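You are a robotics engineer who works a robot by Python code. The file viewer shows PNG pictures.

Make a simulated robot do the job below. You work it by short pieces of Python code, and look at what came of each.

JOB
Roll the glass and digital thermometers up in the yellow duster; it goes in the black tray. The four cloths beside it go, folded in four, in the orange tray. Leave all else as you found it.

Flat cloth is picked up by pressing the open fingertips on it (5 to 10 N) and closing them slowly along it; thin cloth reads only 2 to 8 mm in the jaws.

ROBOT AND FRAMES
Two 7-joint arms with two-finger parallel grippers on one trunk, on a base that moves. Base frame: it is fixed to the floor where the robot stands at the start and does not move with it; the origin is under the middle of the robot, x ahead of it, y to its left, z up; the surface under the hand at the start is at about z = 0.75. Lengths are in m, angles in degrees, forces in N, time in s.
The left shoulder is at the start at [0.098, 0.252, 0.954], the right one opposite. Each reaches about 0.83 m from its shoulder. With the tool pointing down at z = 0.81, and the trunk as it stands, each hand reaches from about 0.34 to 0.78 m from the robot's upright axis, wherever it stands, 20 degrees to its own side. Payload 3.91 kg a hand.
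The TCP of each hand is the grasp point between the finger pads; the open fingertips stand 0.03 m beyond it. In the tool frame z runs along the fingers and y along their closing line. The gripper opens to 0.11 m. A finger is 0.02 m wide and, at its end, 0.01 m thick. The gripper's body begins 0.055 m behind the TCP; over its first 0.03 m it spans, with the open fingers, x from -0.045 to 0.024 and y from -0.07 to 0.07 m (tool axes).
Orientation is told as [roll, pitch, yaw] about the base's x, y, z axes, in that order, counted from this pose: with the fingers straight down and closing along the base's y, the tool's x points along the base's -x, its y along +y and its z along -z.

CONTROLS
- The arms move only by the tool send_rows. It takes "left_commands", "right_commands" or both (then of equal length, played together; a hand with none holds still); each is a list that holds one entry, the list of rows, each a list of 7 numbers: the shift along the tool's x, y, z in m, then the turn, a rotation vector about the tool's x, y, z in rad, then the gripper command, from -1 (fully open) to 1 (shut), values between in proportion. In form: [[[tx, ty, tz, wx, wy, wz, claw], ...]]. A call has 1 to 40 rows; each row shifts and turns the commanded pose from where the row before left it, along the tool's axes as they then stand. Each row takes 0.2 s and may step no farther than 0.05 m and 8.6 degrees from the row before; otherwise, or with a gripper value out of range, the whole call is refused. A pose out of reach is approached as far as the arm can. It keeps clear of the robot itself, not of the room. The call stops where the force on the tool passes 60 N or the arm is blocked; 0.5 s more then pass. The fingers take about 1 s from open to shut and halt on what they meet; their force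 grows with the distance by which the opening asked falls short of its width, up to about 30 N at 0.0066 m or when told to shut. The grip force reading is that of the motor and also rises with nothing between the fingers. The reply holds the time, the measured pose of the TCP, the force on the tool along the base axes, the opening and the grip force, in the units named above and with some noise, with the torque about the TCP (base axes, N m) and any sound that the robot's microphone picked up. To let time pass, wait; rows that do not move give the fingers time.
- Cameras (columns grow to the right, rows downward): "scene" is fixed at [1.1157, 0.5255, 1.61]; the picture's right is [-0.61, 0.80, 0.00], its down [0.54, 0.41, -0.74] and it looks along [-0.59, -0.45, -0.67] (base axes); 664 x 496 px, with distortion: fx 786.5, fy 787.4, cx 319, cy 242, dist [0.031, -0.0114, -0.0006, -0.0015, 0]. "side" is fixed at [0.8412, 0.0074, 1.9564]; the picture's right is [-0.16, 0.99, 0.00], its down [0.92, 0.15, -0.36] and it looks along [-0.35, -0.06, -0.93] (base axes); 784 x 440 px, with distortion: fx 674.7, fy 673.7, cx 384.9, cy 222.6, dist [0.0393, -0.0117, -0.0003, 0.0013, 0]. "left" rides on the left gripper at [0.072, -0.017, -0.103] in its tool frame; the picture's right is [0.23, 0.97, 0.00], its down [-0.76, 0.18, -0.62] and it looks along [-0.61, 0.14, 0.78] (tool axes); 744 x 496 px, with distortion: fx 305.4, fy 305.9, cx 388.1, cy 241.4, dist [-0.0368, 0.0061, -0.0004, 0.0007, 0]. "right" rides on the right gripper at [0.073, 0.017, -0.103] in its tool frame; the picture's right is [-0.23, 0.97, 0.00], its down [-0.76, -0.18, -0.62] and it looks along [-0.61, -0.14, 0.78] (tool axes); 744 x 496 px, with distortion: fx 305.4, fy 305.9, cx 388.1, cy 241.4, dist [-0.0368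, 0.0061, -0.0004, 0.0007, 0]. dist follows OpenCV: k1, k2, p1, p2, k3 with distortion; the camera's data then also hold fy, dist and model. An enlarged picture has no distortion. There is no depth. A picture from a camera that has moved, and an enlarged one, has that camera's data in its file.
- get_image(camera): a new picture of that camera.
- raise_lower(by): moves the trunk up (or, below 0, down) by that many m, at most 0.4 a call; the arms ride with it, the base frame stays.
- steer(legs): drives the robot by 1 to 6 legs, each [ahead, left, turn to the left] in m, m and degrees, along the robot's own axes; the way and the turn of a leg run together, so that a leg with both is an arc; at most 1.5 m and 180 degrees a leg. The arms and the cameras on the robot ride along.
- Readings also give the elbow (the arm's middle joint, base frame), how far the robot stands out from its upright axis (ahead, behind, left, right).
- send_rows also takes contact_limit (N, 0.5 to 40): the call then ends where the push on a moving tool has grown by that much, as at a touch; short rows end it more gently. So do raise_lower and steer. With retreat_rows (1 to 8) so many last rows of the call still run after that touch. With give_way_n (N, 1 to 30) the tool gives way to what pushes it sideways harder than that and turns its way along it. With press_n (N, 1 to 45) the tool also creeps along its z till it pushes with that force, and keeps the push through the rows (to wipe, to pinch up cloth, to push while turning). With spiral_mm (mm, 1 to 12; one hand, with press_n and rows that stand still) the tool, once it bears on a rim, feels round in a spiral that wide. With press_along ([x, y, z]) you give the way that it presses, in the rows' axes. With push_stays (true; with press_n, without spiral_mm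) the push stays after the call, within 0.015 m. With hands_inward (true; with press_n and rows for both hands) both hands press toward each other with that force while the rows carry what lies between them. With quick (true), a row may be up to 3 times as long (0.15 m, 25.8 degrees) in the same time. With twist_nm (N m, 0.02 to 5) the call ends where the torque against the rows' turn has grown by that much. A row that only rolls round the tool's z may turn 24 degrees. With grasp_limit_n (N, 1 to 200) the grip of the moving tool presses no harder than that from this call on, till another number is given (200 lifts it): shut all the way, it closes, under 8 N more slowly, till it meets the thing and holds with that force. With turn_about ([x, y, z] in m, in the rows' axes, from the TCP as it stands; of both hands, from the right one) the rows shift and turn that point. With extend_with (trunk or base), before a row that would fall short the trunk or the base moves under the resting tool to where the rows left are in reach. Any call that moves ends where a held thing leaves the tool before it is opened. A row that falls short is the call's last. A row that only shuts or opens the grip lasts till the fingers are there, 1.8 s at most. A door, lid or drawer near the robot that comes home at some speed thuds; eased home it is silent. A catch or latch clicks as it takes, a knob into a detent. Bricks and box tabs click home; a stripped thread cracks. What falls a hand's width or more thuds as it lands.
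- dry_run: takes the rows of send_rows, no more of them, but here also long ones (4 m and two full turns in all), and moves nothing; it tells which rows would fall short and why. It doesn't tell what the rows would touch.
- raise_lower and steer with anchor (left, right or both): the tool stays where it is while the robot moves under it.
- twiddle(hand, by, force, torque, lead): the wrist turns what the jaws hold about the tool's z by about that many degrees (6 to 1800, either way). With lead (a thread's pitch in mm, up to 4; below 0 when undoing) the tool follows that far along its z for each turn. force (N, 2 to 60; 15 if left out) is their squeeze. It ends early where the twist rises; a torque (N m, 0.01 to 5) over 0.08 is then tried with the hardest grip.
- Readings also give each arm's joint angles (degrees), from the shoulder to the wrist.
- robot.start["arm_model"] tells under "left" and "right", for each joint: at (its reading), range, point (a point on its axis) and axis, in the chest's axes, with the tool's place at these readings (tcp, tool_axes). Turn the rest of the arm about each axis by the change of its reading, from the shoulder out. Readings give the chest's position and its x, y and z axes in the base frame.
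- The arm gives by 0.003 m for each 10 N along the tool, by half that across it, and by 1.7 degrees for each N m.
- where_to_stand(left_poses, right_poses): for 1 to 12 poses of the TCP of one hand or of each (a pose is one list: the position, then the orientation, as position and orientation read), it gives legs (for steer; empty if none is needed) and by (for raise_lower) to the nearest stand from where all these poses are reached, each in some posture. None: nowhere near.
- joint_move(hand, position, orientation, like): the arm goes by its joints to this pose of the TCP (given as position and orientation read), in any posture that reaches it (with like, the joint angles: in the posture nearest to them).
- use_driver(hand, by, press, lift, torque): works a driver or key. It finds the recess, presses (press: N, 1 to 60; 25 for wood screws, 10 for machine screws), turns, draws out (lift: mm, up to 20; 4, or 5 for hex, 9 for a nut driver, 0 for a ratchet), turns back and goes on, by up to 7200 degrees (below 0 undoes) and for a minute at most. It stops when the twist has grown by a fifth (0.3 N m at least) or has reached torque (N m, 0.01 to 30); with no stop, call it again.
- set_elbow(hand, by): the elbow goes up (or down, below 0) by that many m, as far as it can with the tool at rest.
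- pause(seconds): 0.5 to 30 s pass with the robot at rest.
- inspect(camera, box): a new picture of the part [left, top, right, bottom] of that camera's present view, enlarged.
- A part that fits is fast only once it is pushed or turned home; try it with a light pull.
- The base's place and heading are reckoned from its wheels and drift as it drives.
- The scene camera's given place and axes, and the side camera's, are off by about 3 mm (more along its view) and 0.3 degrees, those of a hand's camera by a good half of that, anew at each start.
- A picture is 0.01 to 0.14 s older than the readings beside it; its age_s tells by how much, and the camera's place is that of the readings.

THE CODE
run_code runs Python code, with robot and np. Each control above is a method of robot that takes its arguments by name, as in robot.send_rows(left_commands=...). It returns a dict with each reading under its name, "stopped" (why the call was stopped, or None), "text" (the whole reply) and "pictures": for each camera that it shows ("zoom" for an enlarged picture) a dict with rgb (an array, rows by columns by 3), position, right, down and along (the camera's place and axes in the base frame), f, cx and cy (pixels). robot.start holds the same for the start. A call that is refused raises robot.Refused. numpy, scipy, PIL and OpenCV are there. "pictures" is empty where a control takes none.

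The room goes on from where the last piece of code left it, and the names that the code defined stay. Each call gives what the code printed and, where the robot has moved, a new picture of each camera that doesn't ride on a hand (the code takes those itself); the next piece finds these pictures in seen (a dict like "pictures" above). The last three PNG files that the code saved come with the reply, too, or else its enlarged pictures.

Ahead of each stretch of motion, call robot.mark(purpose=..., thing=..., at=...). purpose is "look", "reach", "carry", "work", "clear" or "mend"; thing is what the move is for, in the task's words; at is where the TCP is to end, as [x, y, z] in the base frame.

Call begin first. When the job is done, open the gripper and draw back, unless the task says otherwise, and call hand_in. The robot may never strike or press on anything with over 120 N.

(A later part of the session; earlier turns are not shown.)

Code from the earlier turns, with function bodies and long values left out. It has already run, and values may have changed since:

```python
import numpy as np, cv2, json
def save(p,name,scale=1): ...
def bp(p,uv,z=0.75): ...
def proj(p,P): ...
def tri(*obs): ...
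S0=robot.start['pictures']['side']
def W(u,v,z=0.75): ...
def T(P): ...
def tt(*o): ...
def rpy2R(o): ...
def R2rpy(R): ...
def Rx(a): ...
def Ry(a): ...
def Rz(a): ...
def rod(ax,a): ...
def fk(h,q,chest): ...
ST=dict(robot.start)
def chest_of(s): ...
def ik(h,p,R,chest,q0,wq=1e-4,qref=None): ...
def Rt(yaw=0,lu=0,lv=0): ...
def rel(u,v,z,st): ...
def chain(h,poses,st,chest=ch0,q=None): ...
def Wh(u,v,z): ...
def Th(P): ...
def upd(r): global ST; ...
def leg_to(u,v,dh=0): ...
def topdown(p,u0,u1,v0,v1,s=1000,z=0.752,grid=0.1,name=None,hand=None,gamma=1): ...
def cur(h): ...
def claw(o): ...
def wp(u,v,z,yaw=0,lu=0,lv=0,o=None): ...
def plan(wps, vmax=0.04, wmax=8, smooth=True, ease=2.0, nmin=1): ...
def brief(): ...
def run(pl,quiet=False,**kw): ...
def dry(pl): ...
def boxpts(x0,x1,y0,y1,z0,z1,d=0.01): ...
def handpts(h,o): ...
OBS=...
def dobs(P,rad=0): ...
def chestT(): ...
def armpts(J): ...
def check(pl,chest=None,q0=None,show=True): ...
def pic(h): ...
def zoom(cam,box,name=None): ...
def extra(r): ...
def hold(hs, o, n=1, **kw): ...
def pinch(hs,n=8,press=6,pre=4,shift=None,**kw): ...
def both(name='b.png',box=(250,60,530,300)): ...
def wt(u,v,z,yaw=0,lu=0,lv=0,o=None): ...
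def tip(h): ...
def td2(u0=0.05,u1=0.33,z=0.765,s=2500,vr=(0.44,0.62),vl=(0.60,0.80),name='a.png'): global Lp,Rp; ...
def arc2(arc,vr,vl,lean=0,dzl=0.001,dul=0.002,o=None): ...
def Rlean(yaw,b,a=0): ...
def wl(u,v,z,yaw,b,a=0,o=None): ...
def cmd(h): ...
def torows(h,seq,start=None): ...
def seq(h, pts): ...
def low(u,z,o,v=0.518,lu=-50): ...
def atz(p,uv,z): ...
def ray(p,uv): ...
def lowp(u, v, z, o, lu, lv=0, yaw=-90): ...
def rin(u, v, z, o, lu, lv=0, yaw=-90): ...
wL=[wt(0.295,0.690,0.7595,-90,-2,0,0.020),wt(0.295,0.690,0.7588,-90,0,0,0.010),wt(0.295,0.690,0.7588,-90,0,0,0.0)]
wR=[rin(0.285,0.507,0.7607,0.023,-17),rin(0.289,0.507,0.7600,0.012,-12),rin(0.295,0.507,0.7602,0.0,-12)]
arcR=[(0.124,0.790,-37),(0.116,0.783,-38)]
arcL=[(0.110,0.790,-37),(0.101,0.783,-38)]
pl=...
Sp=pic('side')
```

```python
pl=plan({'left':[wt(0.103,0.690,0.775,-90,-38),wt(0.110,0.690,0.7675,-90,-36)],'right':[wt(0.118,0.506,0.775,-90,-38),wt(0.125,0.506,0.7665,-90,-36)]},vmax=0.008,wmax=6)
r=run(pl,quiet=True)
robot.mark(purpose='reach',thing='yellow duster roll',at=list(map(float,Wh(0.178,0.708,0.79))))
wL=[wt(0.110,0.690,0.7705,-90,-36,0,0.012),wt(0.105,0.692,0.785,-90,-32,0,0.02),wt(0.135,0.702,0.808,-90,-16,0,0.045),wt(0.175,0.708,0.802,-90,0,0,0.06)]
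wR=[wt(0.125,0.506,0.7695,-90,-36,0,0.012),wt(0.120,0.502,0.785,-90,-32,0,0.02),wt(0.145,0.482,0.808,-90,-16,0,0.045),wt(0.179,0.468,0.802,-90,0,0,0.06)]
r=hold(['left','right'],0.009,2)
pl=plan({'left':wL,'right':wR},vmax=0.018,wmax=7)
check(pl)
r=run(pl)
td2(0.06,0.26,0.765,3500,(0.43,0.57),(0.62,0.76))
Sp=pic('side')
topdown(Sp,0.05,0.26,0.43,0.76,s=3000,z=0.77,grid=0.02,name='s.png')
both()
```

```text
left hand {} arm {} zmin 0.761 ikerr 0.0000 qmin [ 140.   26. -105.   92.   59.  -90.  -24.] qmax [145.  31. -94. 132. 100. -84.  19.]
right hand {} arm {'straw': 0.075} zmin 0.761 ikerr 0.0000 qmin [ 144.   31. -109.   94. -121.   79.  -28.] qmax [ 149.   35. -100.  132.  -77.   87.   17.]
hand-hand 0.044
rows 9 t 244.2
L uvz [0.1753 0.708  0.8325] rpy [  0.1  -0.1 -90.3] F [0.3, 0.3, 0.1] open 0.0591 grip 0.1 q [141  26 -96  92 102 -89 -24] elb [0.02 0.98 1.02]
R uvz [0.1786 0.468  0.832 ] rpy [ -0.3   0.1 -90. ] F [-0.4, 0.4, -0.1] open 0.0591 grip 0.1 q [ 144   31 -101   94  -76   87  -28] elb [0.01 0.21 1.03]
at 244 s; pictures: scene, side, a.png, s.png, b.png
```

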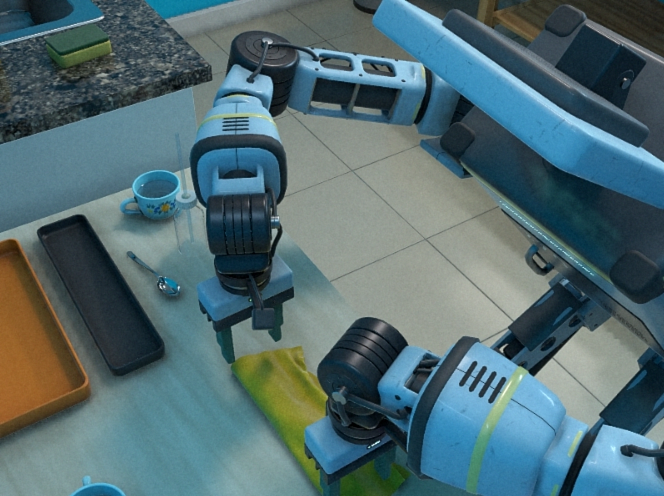

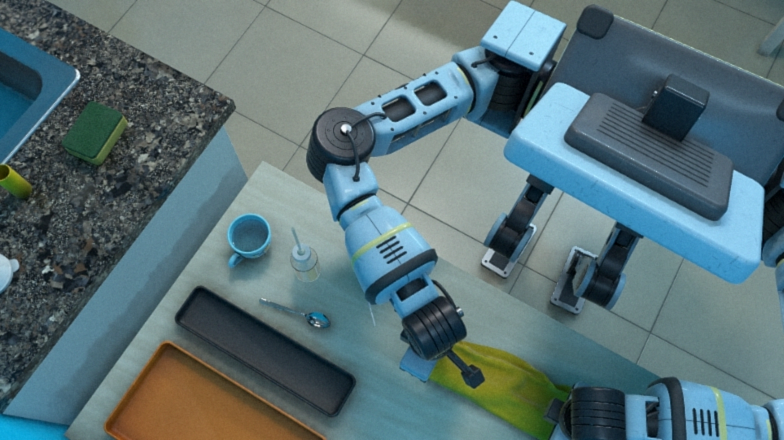

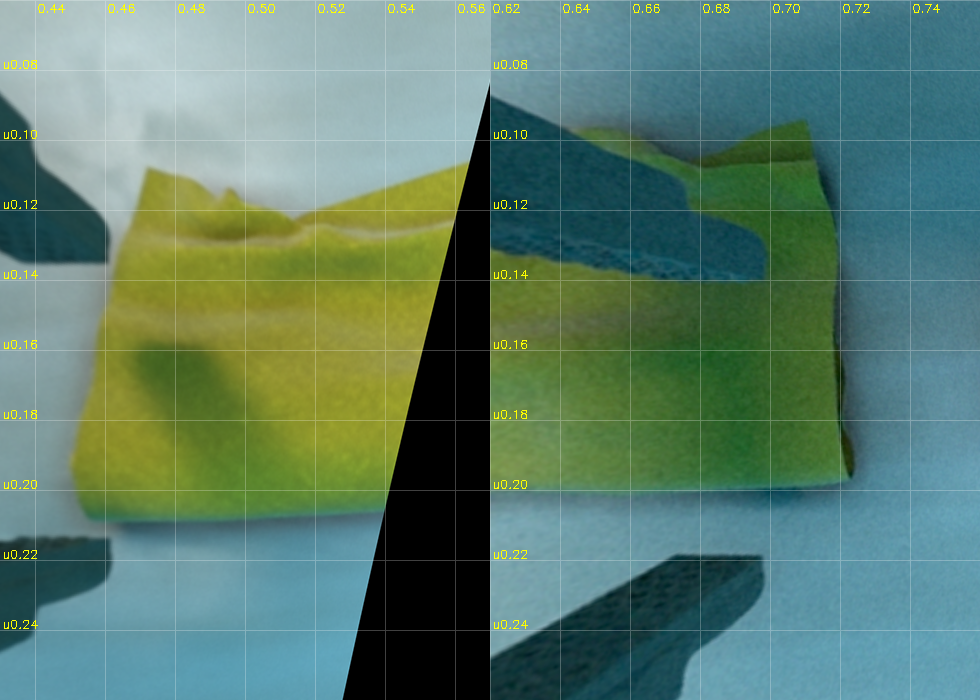

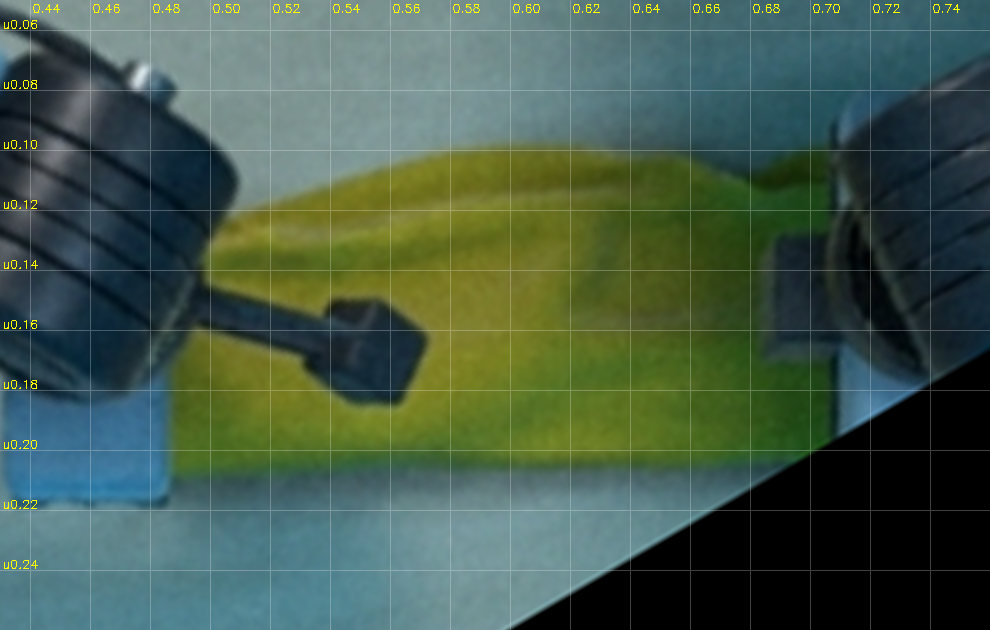

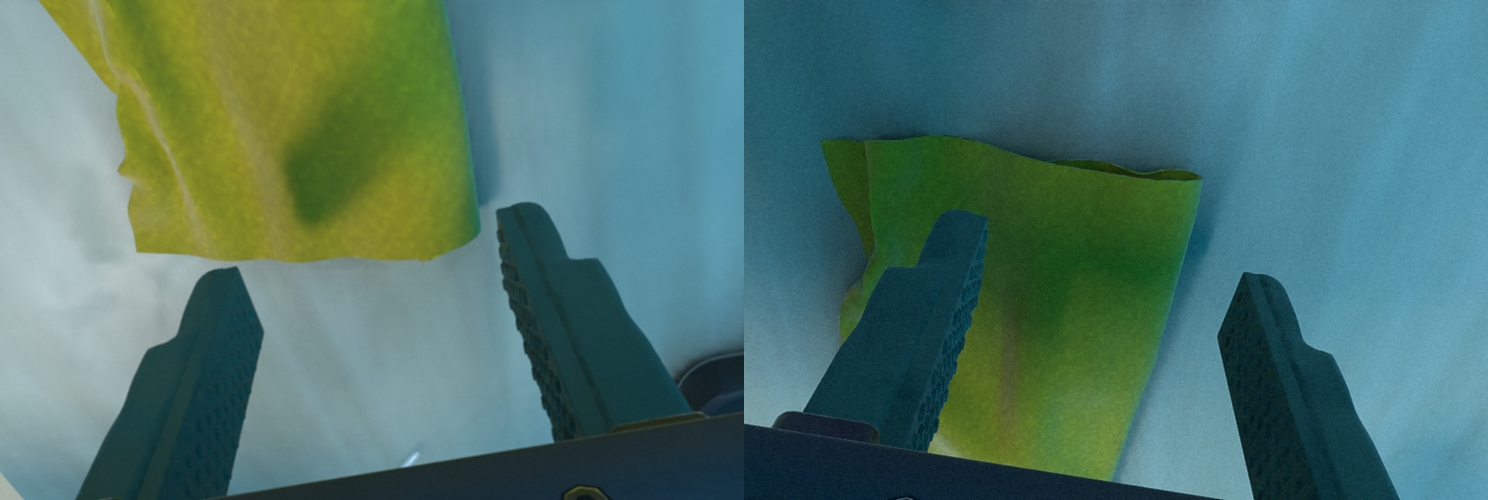

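```python
pl=plan({'left':[wt(0.1745,0.708,0.764,-90,0,0,0.059)],'right':[wt(0.1805,0.471,0.762,-90,0,0,0.064)]},vmax=0.012)
r=run(pl,contact_limit=4)
print(r['stopped'])
both()
td2(0.08,0.24,0.765,3500,(0.43,0.55),(0.64,0.76))
```

```text
rows 6 t 246.6
L uvz [0.1743 0.7081 0.7934] rpy [ -0.   -0.1 -89.8] F [0.5, 0.5, 0.0] open 0.0591 grip 0.1 q [137  26 -98  94  98 -86 -23] elb [0.03 0.98 1.  ]
R uvz [0.1809 0.4711 0.792 ] rpy [  0.2  -0.2 -90. ] F [-0.2, 0.2, 0.3] open 0.0622 grip 0.2 q [ 141   30 -104   95  -79   82  -27] elb [0.01 0.21 1.02]
None
at 247 s; pictures: scene, side, b.png, a.png
```

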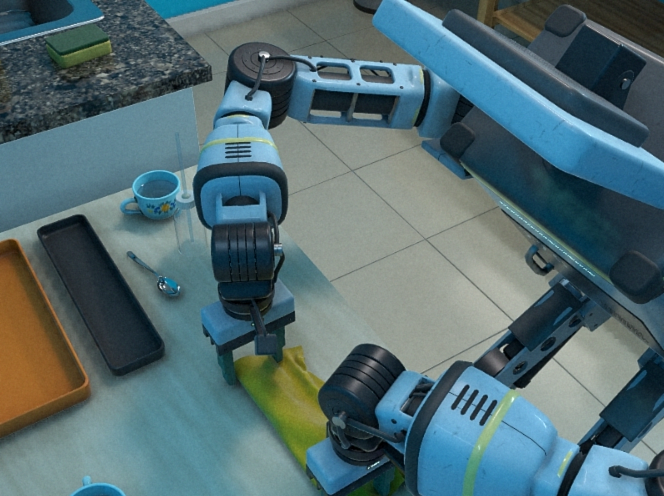

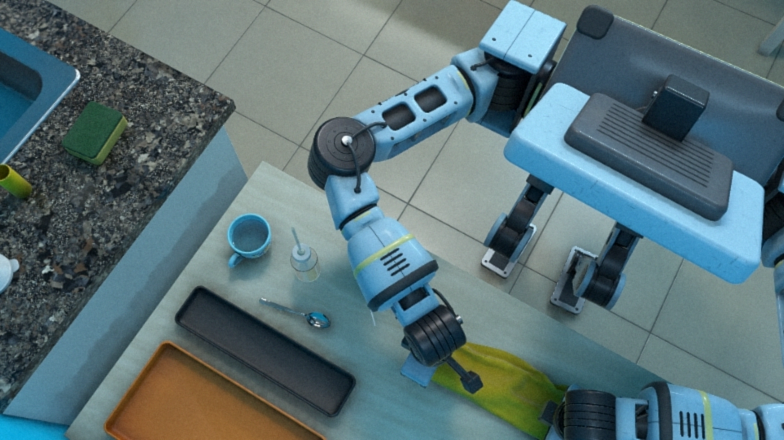

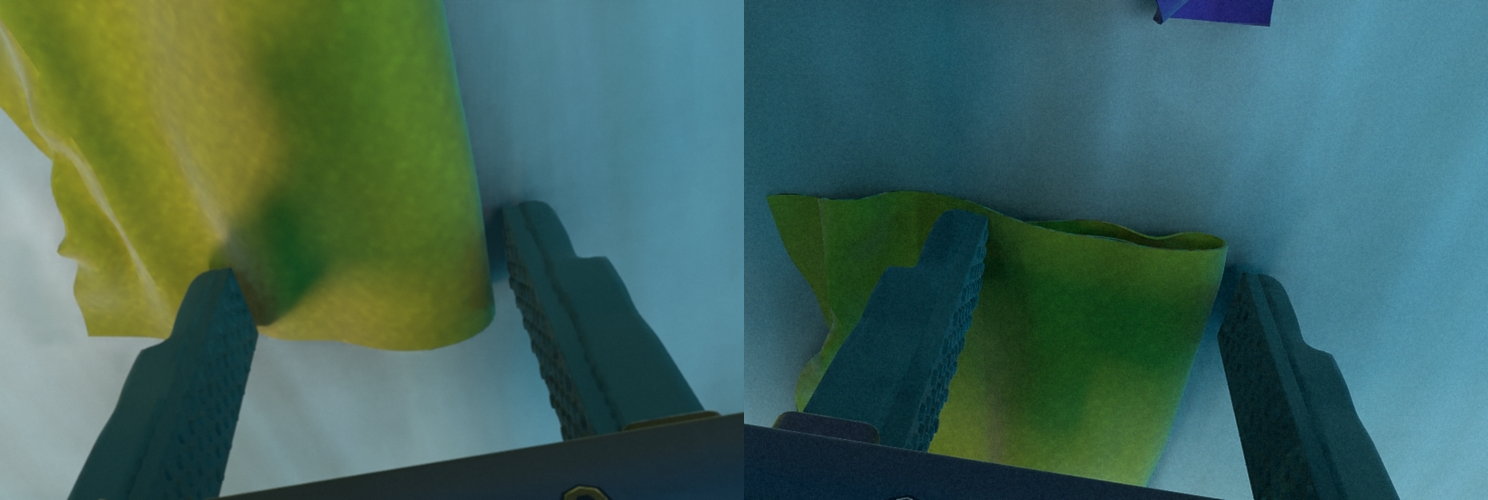

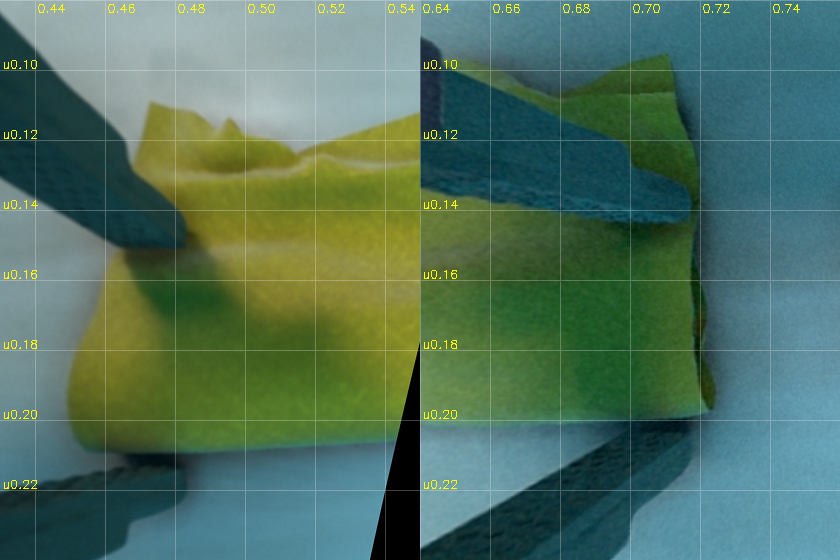

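```python
pl=plan({'left':[wt(0.1745,0.708,0.7590,-90,0,0,0.059)],'right':[wt(0.1805,0.4695,0.7575,-90,0,0,0.064)]},vmax=0.003,ease=1.0)
r=run(pl,quiet=True)
r=pinch(['left','right'],n=11,press=5,pre=2,grasp_limit_n=18)
brief(); print(r['stopped'])
both()
Sp=pic('side')
topdown(Sp,0.05,0.26,0.43,0.76,s=3000,z=0.77,grid=0.02,name='s.png')
```

```text
L uvz [0.1738 0.7079 0.7875] rpy [ -0.3  -0.2 -90.2] F [-0.9, -0.2, 5.6] open 0.0048 grip 18.9 q [136  26 -97  94  98 -86 -23] elb [0.03 0.98 1.  ]
R uvz [0.18   0.4699 0.7861] rpy [  0.1   0.3 -90. ] F [0.4, 1.9, 5.0] open 0.0045 grip 17.8 q [ 140   31 -103   95  -80   82  -28] elb [0.01 0.21 1.01]
L uvz [0.1738 0.7079 0.7875] rpy [ -0.3  -0.2 -90.2] F [-0.9, -0.2, 5.6] open 0.0048 grip 18.9 q [136  26 -97  94  98 -86 -23] elb [0.03 0.98 1.  ]
R uvz [0.18   0.4699 0.7861] rpy [  0.1   0.3 -90. ] F [0.4, 1.9, 5.0] open 0.0045 grip 17.8 q [ 140   31 -103   95  -80   82  -28] elb [0.01 0.21 1.01]
None
at 255 s; pictures: scene, side, b.png, s.png
```

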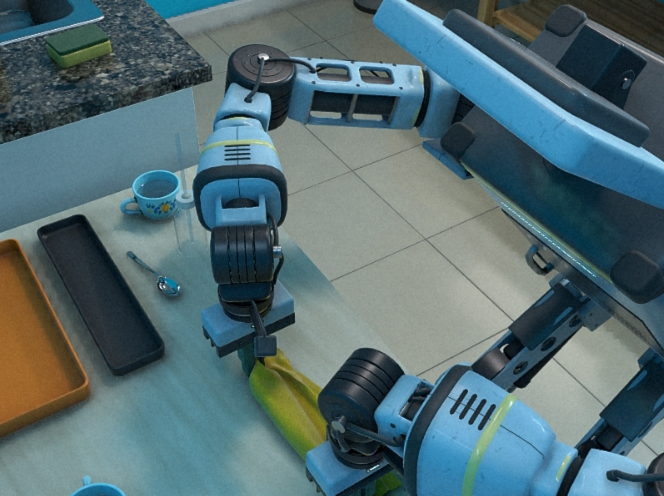

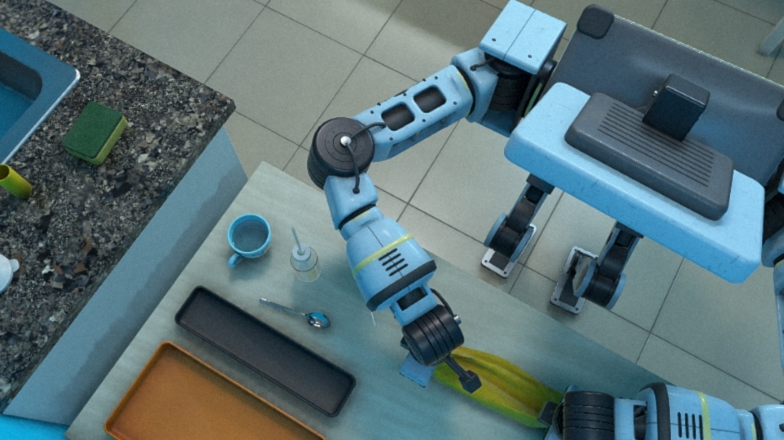

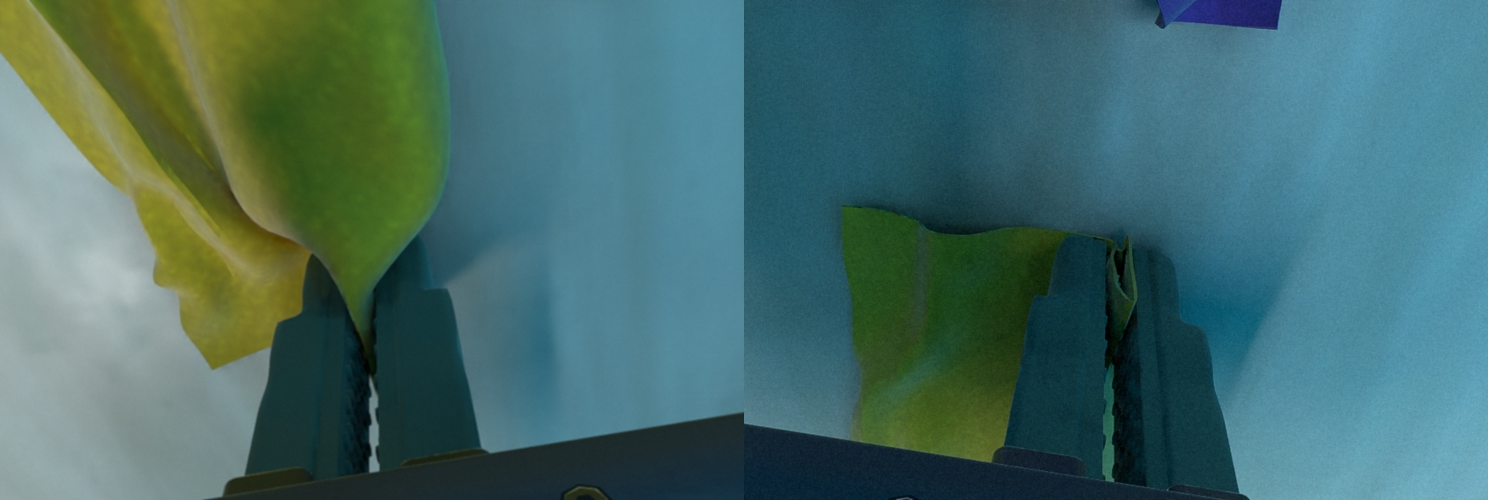

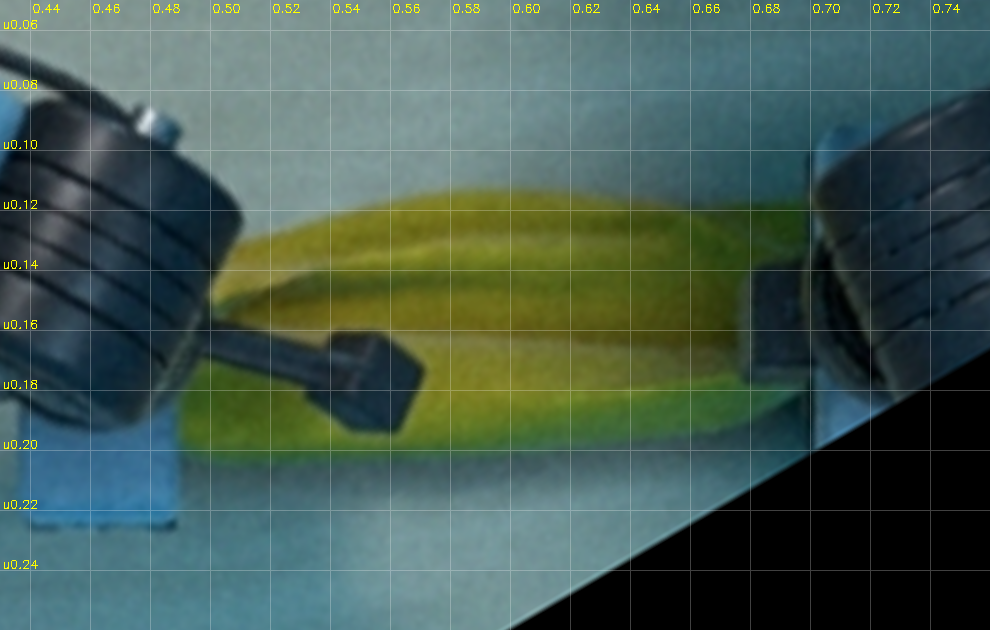

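```python
robot.mark(purpose='carry',thing='yellow duster roll',at=list(map(float,Wh(0.308,0.335,0.80))))
pl=plan({'left':[wt(0.175,0.709,0.775,-90),wt(0.185,0.709,0.815,-90)],'right':[wt(0.180,0.4690,0.774,-90),wt(0.187,0.4685,0.814,-90)]},vmax=0.011)
r=run(pl)
both(box=(200,20,560,300))
Cp=pic('scene')
x,y=proj(Cp,W(0.18,0.57,0.80))[0]
z2=zoom('scene',[int(x-110),int(y-90),int(x+110),int(min(495,y+90))],'z2.png')
```

```text
rows 8 t 257.3
L uvz [0.1857 0.7084 0.8437] rpy [  0.    0.1 -90.2] F [-0.5, -1.5, 0.1] open 0.0048 grip 18.7 q [140  25 -94  89 101 -92 -26] elb [0.03 0.97 1.02]
R uvz [0.1874 0.4688 0.843 ] rpy [  0.    0.2 -90. ] F [0.4, 2.1, -0.5] open 0.0042 grip 17.6 q [ 145   30 -100   92  -76   88  -30] elb [0.01 0.22 1.04]
at 258 s; pictures: scene, side, b.png, z2.png
```

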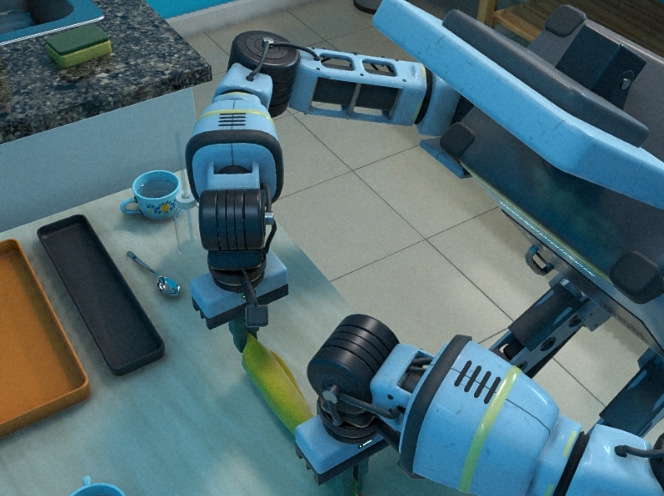

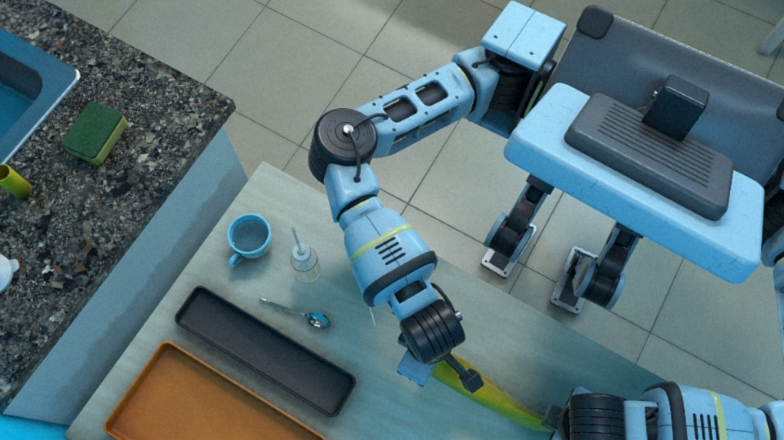

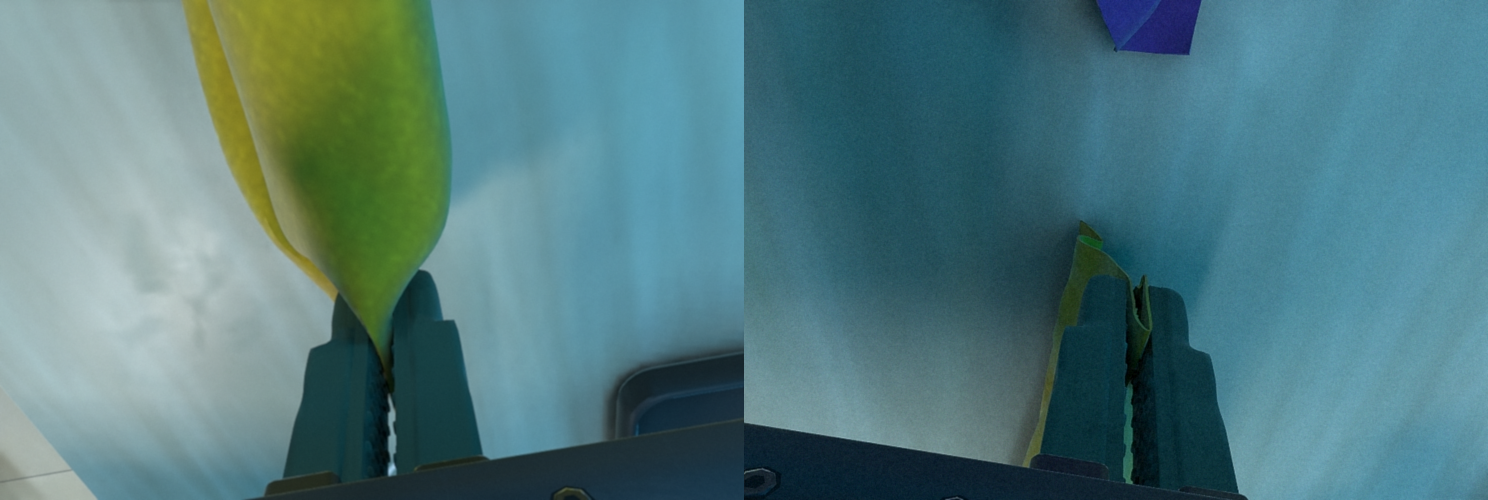

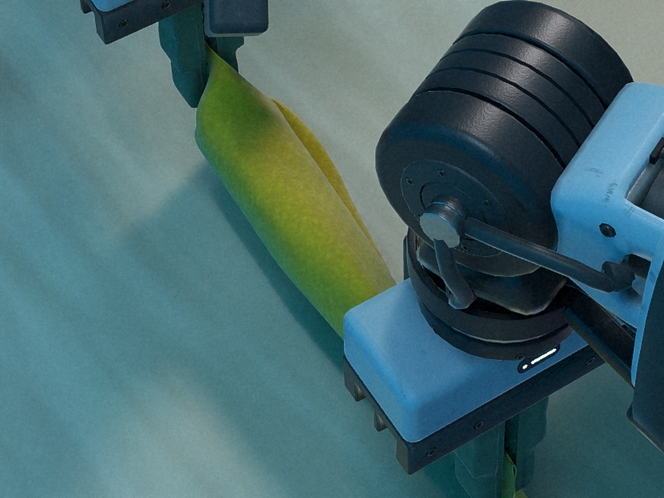

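```python
print(chestT())
print(OBS)
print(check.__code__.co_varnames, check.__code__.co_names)
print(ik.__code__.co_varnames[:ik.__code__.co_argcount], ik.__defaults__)
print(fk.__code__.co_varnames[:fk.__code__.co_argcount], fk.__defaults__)
print(type(pl['left']), pl['left'][-1])
print(leg_to(-0.32,0.30))
print({k:v for k,v in ST.items() if k not in('pictures','text')})
```

```text
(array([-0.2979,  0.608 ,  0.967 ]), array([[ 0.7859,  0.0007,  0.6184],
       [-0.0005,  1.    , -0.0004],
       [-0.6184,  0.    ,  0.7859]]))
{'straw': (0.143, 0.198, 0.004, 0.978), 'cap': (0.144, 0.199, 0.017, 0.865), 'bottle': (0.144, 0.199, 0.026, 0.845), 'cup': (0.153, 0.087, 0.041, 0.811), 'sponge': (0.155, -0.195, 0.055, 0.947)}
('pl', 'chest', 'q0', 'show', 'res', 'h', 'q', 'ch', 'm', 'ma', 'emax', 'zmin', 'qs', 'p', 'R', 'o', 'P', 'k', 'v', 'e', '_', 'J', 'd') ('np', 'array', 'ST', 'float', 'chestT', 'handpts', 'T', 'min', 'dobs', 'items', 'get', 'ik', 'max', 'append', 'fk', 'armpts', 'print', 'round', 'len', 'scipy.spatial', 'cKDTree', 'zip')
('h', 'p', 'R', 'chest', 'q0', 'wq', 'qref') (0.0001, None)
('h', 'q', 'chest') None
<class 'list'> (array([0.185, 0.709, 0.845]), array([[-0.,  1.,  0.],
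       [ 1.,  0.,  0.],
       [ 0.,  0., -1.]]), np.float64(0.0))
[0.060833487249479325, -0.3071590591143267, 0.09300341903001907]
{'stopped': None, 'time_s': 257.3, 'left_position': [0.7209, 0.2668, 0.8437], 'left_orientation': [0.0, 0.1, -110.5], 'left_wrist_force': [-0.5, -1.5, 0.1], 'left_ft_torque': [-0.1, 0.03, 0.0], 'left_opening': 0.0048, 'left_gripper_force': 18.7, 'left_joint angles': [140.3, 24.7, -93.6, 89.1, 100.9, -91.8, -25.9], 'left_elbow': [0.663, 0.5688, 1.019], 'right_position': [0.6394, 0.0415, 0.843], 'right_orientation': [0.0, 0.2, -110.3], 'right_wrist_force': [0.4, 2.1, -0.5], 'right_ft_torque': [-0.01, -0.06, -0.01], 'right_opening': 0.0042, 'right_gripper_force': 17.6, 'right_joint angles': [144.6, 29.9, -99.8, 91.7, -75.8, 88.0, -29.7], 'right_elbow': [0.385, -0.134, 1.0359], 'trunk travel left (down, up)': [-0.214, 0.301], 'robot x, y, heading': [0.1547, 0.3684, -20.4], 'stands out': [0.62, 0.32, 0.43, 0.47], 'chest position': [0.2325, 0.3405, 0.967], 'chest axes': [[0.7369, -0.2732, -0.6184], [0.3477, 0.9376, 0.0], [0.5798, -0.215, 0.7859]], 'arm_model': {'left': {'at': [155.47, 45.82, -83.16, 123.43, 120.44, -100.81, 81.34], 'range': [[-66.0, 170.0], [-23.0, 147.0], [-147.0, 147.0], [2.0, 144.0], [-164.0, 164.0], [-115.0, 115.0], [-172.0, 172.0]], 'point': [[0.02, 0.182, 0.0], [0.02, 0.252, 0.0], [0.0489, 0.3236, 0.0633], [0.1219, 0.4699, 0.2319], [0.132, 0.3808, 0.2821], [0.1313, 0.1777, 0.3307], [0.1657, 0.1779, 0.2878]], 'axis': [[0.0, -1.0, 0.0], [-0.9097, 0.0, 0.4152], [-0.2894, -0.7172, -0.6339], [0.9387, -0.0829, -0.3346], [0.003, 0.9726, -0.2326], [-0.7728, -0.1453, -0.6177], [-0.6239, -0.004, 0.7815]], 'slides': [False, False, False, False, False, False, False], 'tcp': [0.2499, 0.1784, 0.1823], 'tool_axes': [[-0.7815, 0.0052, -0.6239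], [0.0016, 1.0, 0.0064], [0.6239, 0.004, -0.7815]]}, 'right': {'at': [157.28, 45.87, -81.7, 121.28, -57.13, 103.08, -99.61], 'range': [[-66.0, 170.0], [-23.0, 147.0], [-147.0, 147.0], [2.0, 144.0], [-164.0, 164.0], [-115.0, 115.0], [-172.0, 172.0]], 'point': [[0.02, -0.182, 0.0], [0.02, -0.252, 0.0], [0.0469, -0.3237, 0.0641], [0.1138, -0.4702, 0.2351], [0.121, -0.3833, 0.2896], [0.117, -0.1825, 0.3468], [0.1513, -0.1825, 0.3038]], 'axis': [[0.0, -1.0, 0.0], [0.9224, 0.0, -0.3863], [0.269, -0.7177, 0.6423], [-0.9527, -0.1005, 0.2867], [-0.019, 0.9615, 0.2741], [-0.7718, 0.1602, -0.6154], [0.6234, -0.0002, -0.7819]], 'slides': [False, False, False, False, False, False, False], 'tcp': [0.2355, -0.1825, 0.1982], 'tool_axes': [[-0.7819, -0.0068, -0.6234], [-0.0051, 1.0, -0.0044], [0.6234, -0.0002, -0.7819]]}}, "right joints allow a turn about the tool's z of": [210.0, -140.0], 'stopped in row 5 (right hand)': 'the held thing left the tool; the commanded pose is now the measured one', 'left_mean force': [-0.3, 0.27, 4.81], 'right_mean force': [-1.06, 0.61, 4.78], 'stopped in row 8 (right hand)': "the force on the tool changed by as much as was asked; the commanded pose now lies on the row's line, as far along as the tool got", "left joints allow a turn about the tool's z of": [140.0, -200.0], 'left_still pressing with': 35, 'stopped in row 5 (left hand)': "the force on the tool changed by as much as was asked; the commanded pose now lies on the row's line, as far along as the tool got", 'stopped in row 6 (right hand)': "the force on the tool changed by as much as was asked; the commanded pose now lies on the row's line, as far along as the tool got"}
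at 258 s; pictures: none, as the robot has not moved
```

```python
c0,Rc=chestT()
def lastq(pl,chest,q0=None):
    out={}
    for h in pl:
        q=np.array(ST[h+'_joint angles'],float) if q0 is None else q0[h]
        for p,R,o in pl[h]:
            q=ik(h,p,R,chest,q)[0]
        out[h]=q
    return out
pl1=plan({'left':[wt(0.215,0.708,0.87,-90),wt(0.262,0.708,0.89,-90)],'right':[wt(0.217,0.469,0.869,-90),wt(0.262,0.469,0.889,-90)]},vmax=0.022)
check(pl1)
q1=lastq(pl1,(c0,Rc)); print(q1)
for du,dv in [(0.06,-0.30),(0.06,-0.27),(0.06,-0.24)]:
    print('--- steer',du,dv)
    for t in (0.3,0.6,0.8,1.0):
        d=np.array([du,dv,0])*t
        p={h:[(pl1[h][-1][0]+d,pl1[h][-1][1],0.0)] for h in pl1}
        check(p,chest=(c0+d,Rc),q0=q1)
    d=np.array([du,dv,0])
    seq={}
    for h,vf in (('left',0.335),('right',0.096)):
        a=pl1[h][-1][0]+d; b=np.array([0.335,vf,0.84]); c=np.array([0.308,vf,0.792])
        seq[h]=[(a+(b-a)*t,pl1[h][-1][1],0.0) for t in np.linspace(0,1,6)]+[(b+(c-b)*t,pl1[h][-1][1],0.0) for t in np.linspace(0,1,4)]
    print('lower'); check(seq,chest=(c0+d,Rc),q0=q1)
```

```text
left hand {} arm {} zmin 0.819 ikerr 0.0000 qmin [ 140.   13.  -93.   59.  101. -100.  -43.] qmax [145.  25. -91.  89. 104. -93. -26.]
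right hand {} arm {'straw': 0.079} zmin 0.818 ikerr 0.0000 qmin [ 145.   19. -100.   63.  -75.   89.  -46.] qmax [148.  30. -97.  91. -72.  97. -30.]
hand-hand 0.099
{'left': array([ 144.7655,   13.4155,  -91.2775,   59.3474,  102.6683, -100.362 ,
        -43.0628]), 'right': array([147.9332,  18.6515, -97.5938,  63.0932, -72.8098,  97.4264,
       -45.7261])}
--- steer 0.06 -0.3
left hand {} arm {} zmin 0.890 ikerr 0.0000 qmin [ 145.   13.  -91.   59.  103. -100.  -43.] qmax [ 145.   13.  -91.   59.  103. -100.  -43.]
right hand {} arm {'straw': 0.059} zmin 0.889 ikerr 0.0000 qmin [148.  19. -98.  63. -73.  97. -46.] qmax [148.  19. -98.  63. -73.  97. -46.]
hand-hand 0.099
left hand {} arm {} zmin 0.890 ikerr 0.0000 qmin [ 145.   13.  -91.   59.  103. -100.  -43.] qmax [ 145.   13.  -91.   59.  103. -100.  -43.]
right hand {} arm {'straw': 0.054} zmin 0.889 ikerr 0.0000 qmin [148.  19. -98.  63. -73.  97. -46.] qmax [148.  19. -98.  63. -73.  97. -46.]
hand-hand 0.099
left hand {} arm {} zmin 0.890 ikerr 0.0000 qmin [ 145.   13.  -91.   59.  103. -100.  -43.] qmax [ 145.   13.  -91.   59.  103. -100.  -43.]
right hand {} arm {'straw': 0.072} zmin 0.889 ikerr 0.0000 qmin [148.  19. -98.  63. -73.  97. -46.] qmax [148.  19. -98.  63. -73.  97. -46.]
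hand-hand 0.099
left hand {} arm {} zmin 0.890 ikerr 0.0000 qmin [ 145.   13.  -91.   59.  103. -100.  -43.] qmax [ 145.   13.  -91.   59.  103. -100.  -43.]
right hand {} arm {'counter': 0.059} zmin 0.889 ikerr 0.0000 qmin [148.  19. -98.  63. -73.  97. -46.] qmax [148.  19. -98.  63. -73.  97. -46.]
hand-hand 0.099
lower
left hand {} arm {} zmin 0.762 ikerr 0.0000 qmin [ 134.    2.  -96.   50.   98. -100.  -43.] qmax [145.  13. -91.  63. 103. -88. -34.]
right hand {'counter': 0.056} arm {'sponge': 0.03, 'counter': 0.027} zmin 0.762 ikerr 0.0000 qmin [ 139.   19. -102.   63.  -80.   85.  -51.] qmax [148.  33. -98.  79. -73.  97. -45.]
hand-hand 0.099
--- steer 0.06 -0.27
left hand {} arm {} zmin 0.890 ikerr 0.0000 qmin [ 145.   13.  -91.   59.  103. -100.  -43.] qmax [ 145.   13.  -91.   59.  103. -100.  -43.]
right hand {} arm {'straw': 0.06} zmin 0.889 ikerr 0.0000 qmin [148.  19. -98.  63. -73.  97. -46.] qmax [148.  19. -98.  63. -73.  97. -46.]
hand-hand 0.099
left hand {} arm {} zmin 0.890 ikerr 0.0000 qmin [ 145.   13.  -91.   59.  103. -100.  -43.] qmax [ 145.   13.  -91.   59.  103. -100.  -43.]
right hand {} arm {'straw': 0.053} zmin 0.889 ikerr 0.0000 qmin [148.  19. -98.  63. -73.  97. -46.] qmax [148.  19. -98.  63. -73.  97. -46.]
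hand-hand 0.099
left hand {} arm {} zmin 0.890 ikerr 0.0000 qmin [ 145.   13.  -91.   59.  103. -100.  -43.] qmax [ 145.   13.  -91.   59.  103. -100.  -43.]
right hand {} arm {'straw': 0.064} zmin 0.889 ikerr 0.0000 qmin [148.  19. -98.  63. -73.  97. -46.] qmax [148.  19. -98.  63. -73.  97. -46.]
hand-hand 0.099
left hand {} arm {} zmin 0.890 ikerr 0.0000 qmin [ 145.   13.  -91.   59.  103. -100.  -43.] qmax [ 145.   13.  -91.   59.  103. -100.  -43.]
right hand {} arm {'counter': 0.067} zmin 0.889 ikerr 0.0000 qmin [148.  19. -98.  63. -73.  97. -46.] qmax [148.  19. -98.  63. -73.  97. -46.]
hand-hand 0.099
lower
left hand {} arm {} zmin 0.762 ikerr 0.0000 qmin [ 134.   -4.  -96.   43.   98. -100.  -43.] qmax [145.  13. -91.  59. 103. -89. -34.]
right hand {'counter': 0.056} arm {'sponge': 0.042, 'counter': 0.027} zmin 0.762 ikerr 0.0000 qmin [ 139.   19. -103.   63.  -80.   85.  -54.] qmax [148.  36. -98.  79. -73.  97. -46.]
hand-hand 0.099
--- steer 0.06 -0.24
left hand {} arm {} zmin 0.890 ikerr 0.0000 qmin [ 145.   13.  -91.   59.  103. -100.  -43.] qmax [ 145.   13.  -91.   59.  103. -100.  -43.]
right hand {} arm {'straw': 0.062} zmin 0.889 ikerr 0.0000 qmin [148.  19. -98.  63. -73.  97. -46.] qmax [148.  19. -98.  63. -73.  97. -46.]
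hand-hand 0.099
left hand {} arm {} zmin 0.890 ikerr 0.0000 qmin [ 145.   13.  -91.   59.  103. -100.  -43.] qmax [ 145.   13.  -91.   59.  103. -100.  -43.]
right hand {} arm {'straw': 0.053} zmin 0.889 ikerr 0.0000 qmin [148.  19. -98.  63. -73.  97. -46.] qmax [148.  19. -98.  63. -73.  97. -46.]
hand-hand 0.099
left hand {} arm {} zmin 0.890 ikerr 0.0000 qmin [ 145.   13.  -91.   59.  103. -100.  -43.] qmax [ 145.   13.  -91.   59.  103. -100.  -43.]
right hand {} arm {'straw': 0.059} zmin 0.889 ikerr 0.0000 qmin [148.  19. -98.  63. -73.  97. -46.] qmax [148.  19. -98.  63. -73.  97. -46.]
hand-hand 0.099
left hand {} arm {} zmin 0.890 ikerr 0.0000 qmin [ 145.   13.  -91.   59.  103. -100.  -43.] qmax [ 145.   13.  -91.   59.  103. -100.  -43.]
right hand {} arm {'straw': 0.078} zmin 0.889 ikerr 0.0000 qmin [148.  19. -98.  63. -73.  97. -46.] qmax [148.  19. -98.  63. -73.  97. -46.]
hand-hand 0.099
lower
left hand {} arm {} zmin 0.762 ikerr 0.0000 qmin [ 134.  -11.  -96.   33.   98. -100.  -46.] qmax [145.  13. -91.  59. 103. -89. -35.]
right hand {'counter': 0.056} arm {'straw': 0.078, 'sponge': 0.057, 'counter': 0.028} zmin 0.762 ikerr 0.0000 qmin [ 139.   19. -103.   63.  -81.   86.  -57.] qmax [148.  39. -98.  79. -73.  97. -46.]
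hand-hand 0.099
at 258 s; pictures: none, as the robot has not moved
```

```python
Sp=pic('side')
print(np.round(T(bp(Sp,(235,103),0.903)),3), np.round(T(bp(Sp,(262,162),0.754)),3))
for uv in [(481,262),(507,277),(550,302),(578,314),(572,247)]: print(uv,np.round(T(bp(Sp,uv,0.03)),3))
save(Sp,'s.png',1.6)
```

```text
[-0.024 -0.042  0.903] [0.001 0.002 0.754]
(481, 262) [-0.282  0.449  0.03 ]
(507, 277) [-0.279  0.537  0.03 ]
(550, 302) [-0.274  0.678  0.03 ]
(578, 314) [-0.282  0.763  0.03 ]
(572, 247) [-0.461  0.664  0.03 ]
at 258 s; pictures: s.png
```

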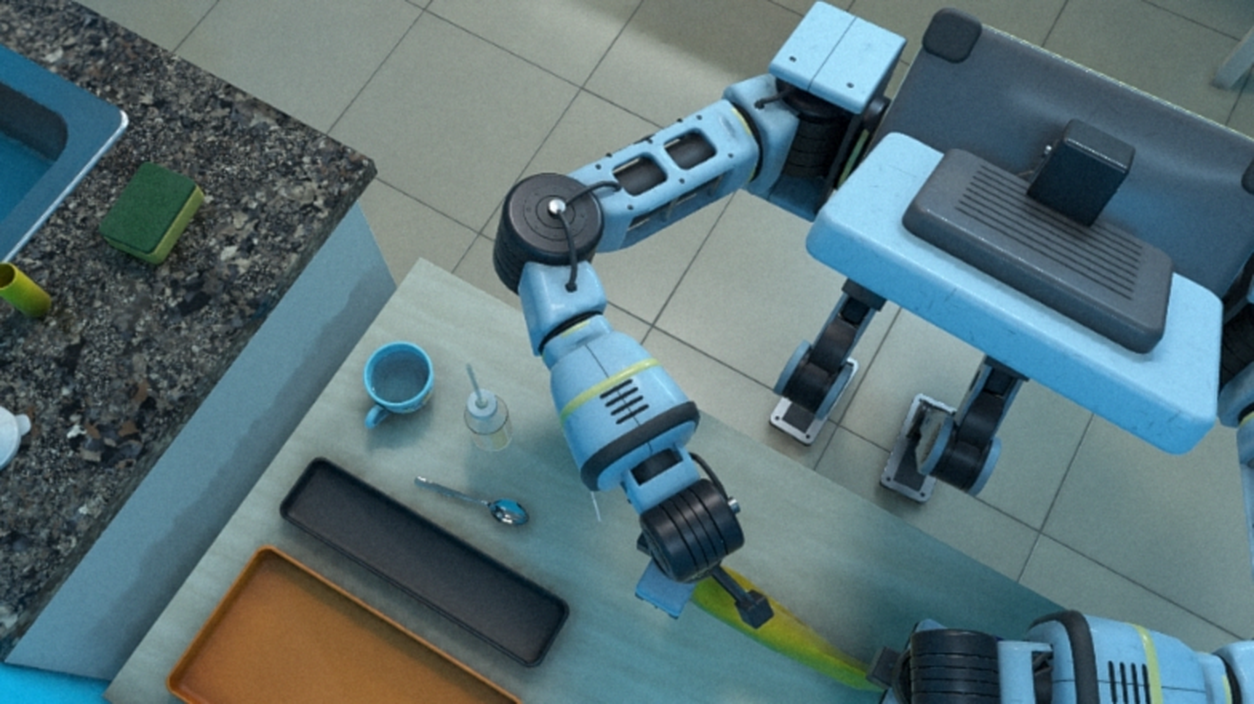

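```python
r=run(pl1)
lg=leg_to(-0.322,0.325); print(lg)
r=robot.steer(legs=[lg]); upd(r); print(r['stopped']); brief()
Lp=pic('left'); Rp=pic('right')
save(Lp,'l.png',1.3); save(Rp,'r.png',1.3)
```

```text
rows 8 t 259.5
L uvz [0.2616 0.7078 0.9208] rpy [ -0.1  -0.1 -89.9] F [-0.6, -1.8, -0.1] open 0.0048 grip 18.5 q [ 145   13  -91   59  103 -100  -43] elb [0.04 0.91 1.05]
R uvz [0.2624 0.4692 0.9192] rpy [ -0.   -0.3 -90. ] F [0.6, 2.4, -0.2] open 0.0042 grip 16.7 q [148  18 -98  63 -73  98 -46] elb [0.02 0.28 1.06]
[0.05881319749014654, -0.2821606878194334, 0.09300341903001907]
None
L uvz [0.316  0.4338 0.9207] rpy [  0.2   0.2 -89.7] F [-0.5, -2.1, 0.1] open 0.0048 grip 18.1 q [ 145   14  -91   60  102 -100  -43] elb [0.09 0.63 1.05]
R uvz [0.3175 0.1949 0.9191] rpy [  0.1  -0.2 -89.8] F [0.7, 2.5, 0.0] open 0.0042 grip 17.0 q [148  18 -98  63 -73  97 -46] elb [0.08 0.   1.06]
at 279 s; pictures: scene, side, l.png, r.png
```

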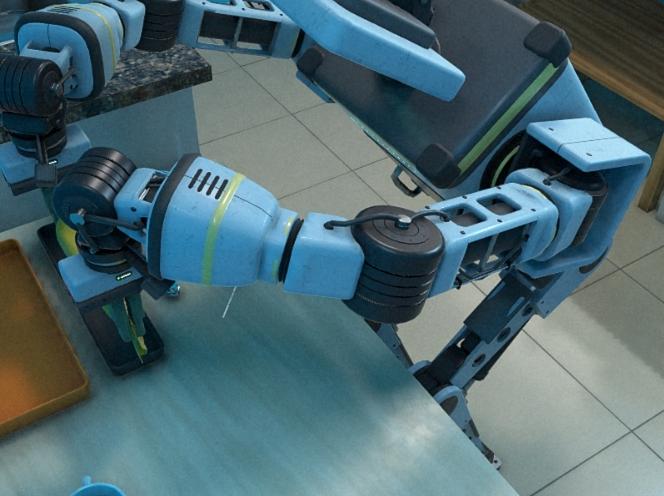

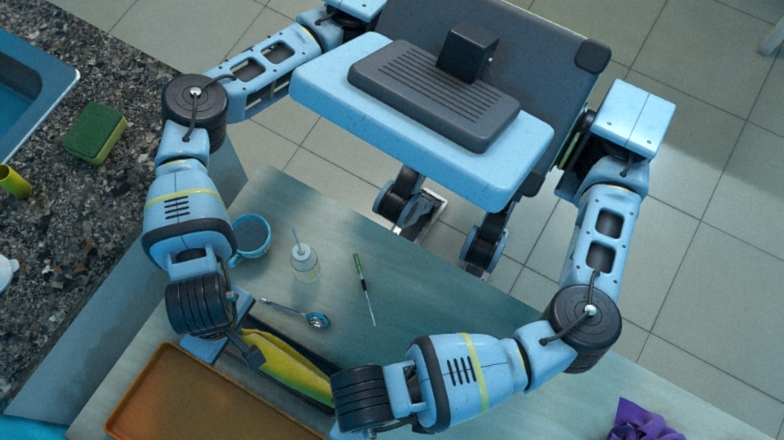

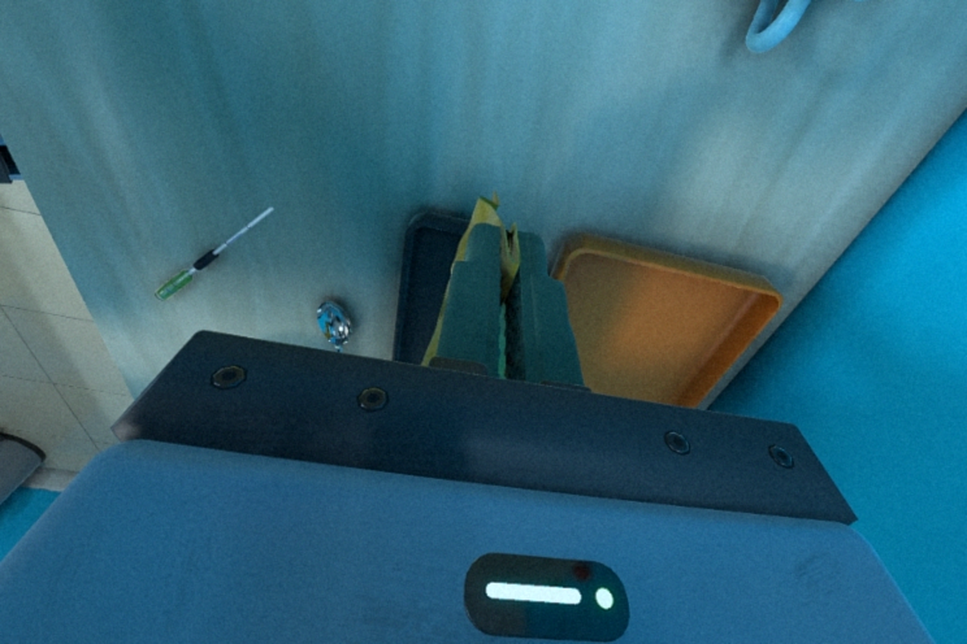

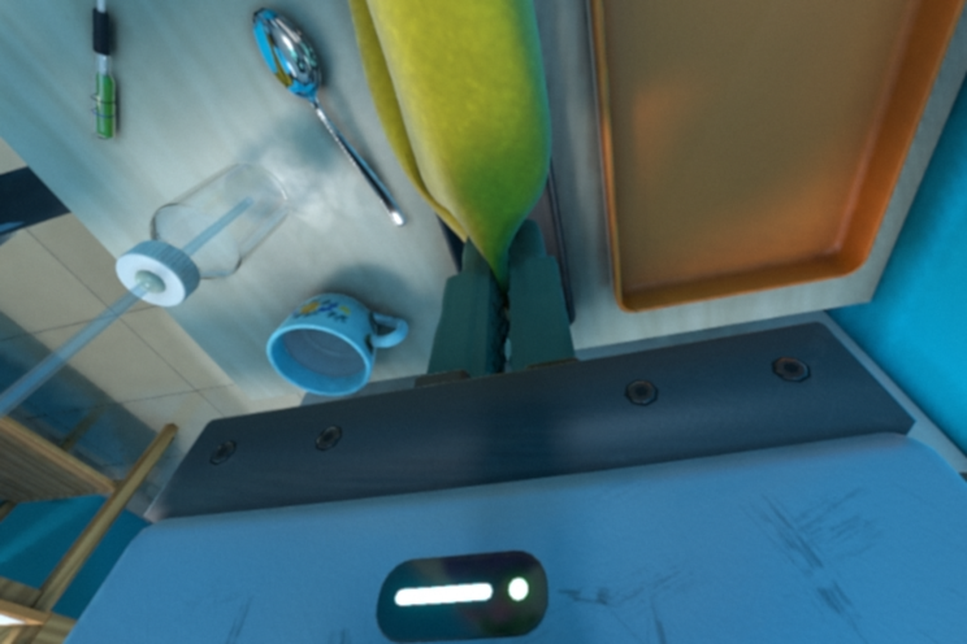

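```python
td2(0.05,0.58,0.772,1800,(0.0,0.30),(0.2,0.5))
topdown(S0,0.05,0.58,0.0,0.45,s=1800,z=0.7765,grid=0.02,name='s.png')
```

```text
at 279 s; pictures: a.png, s.png
```

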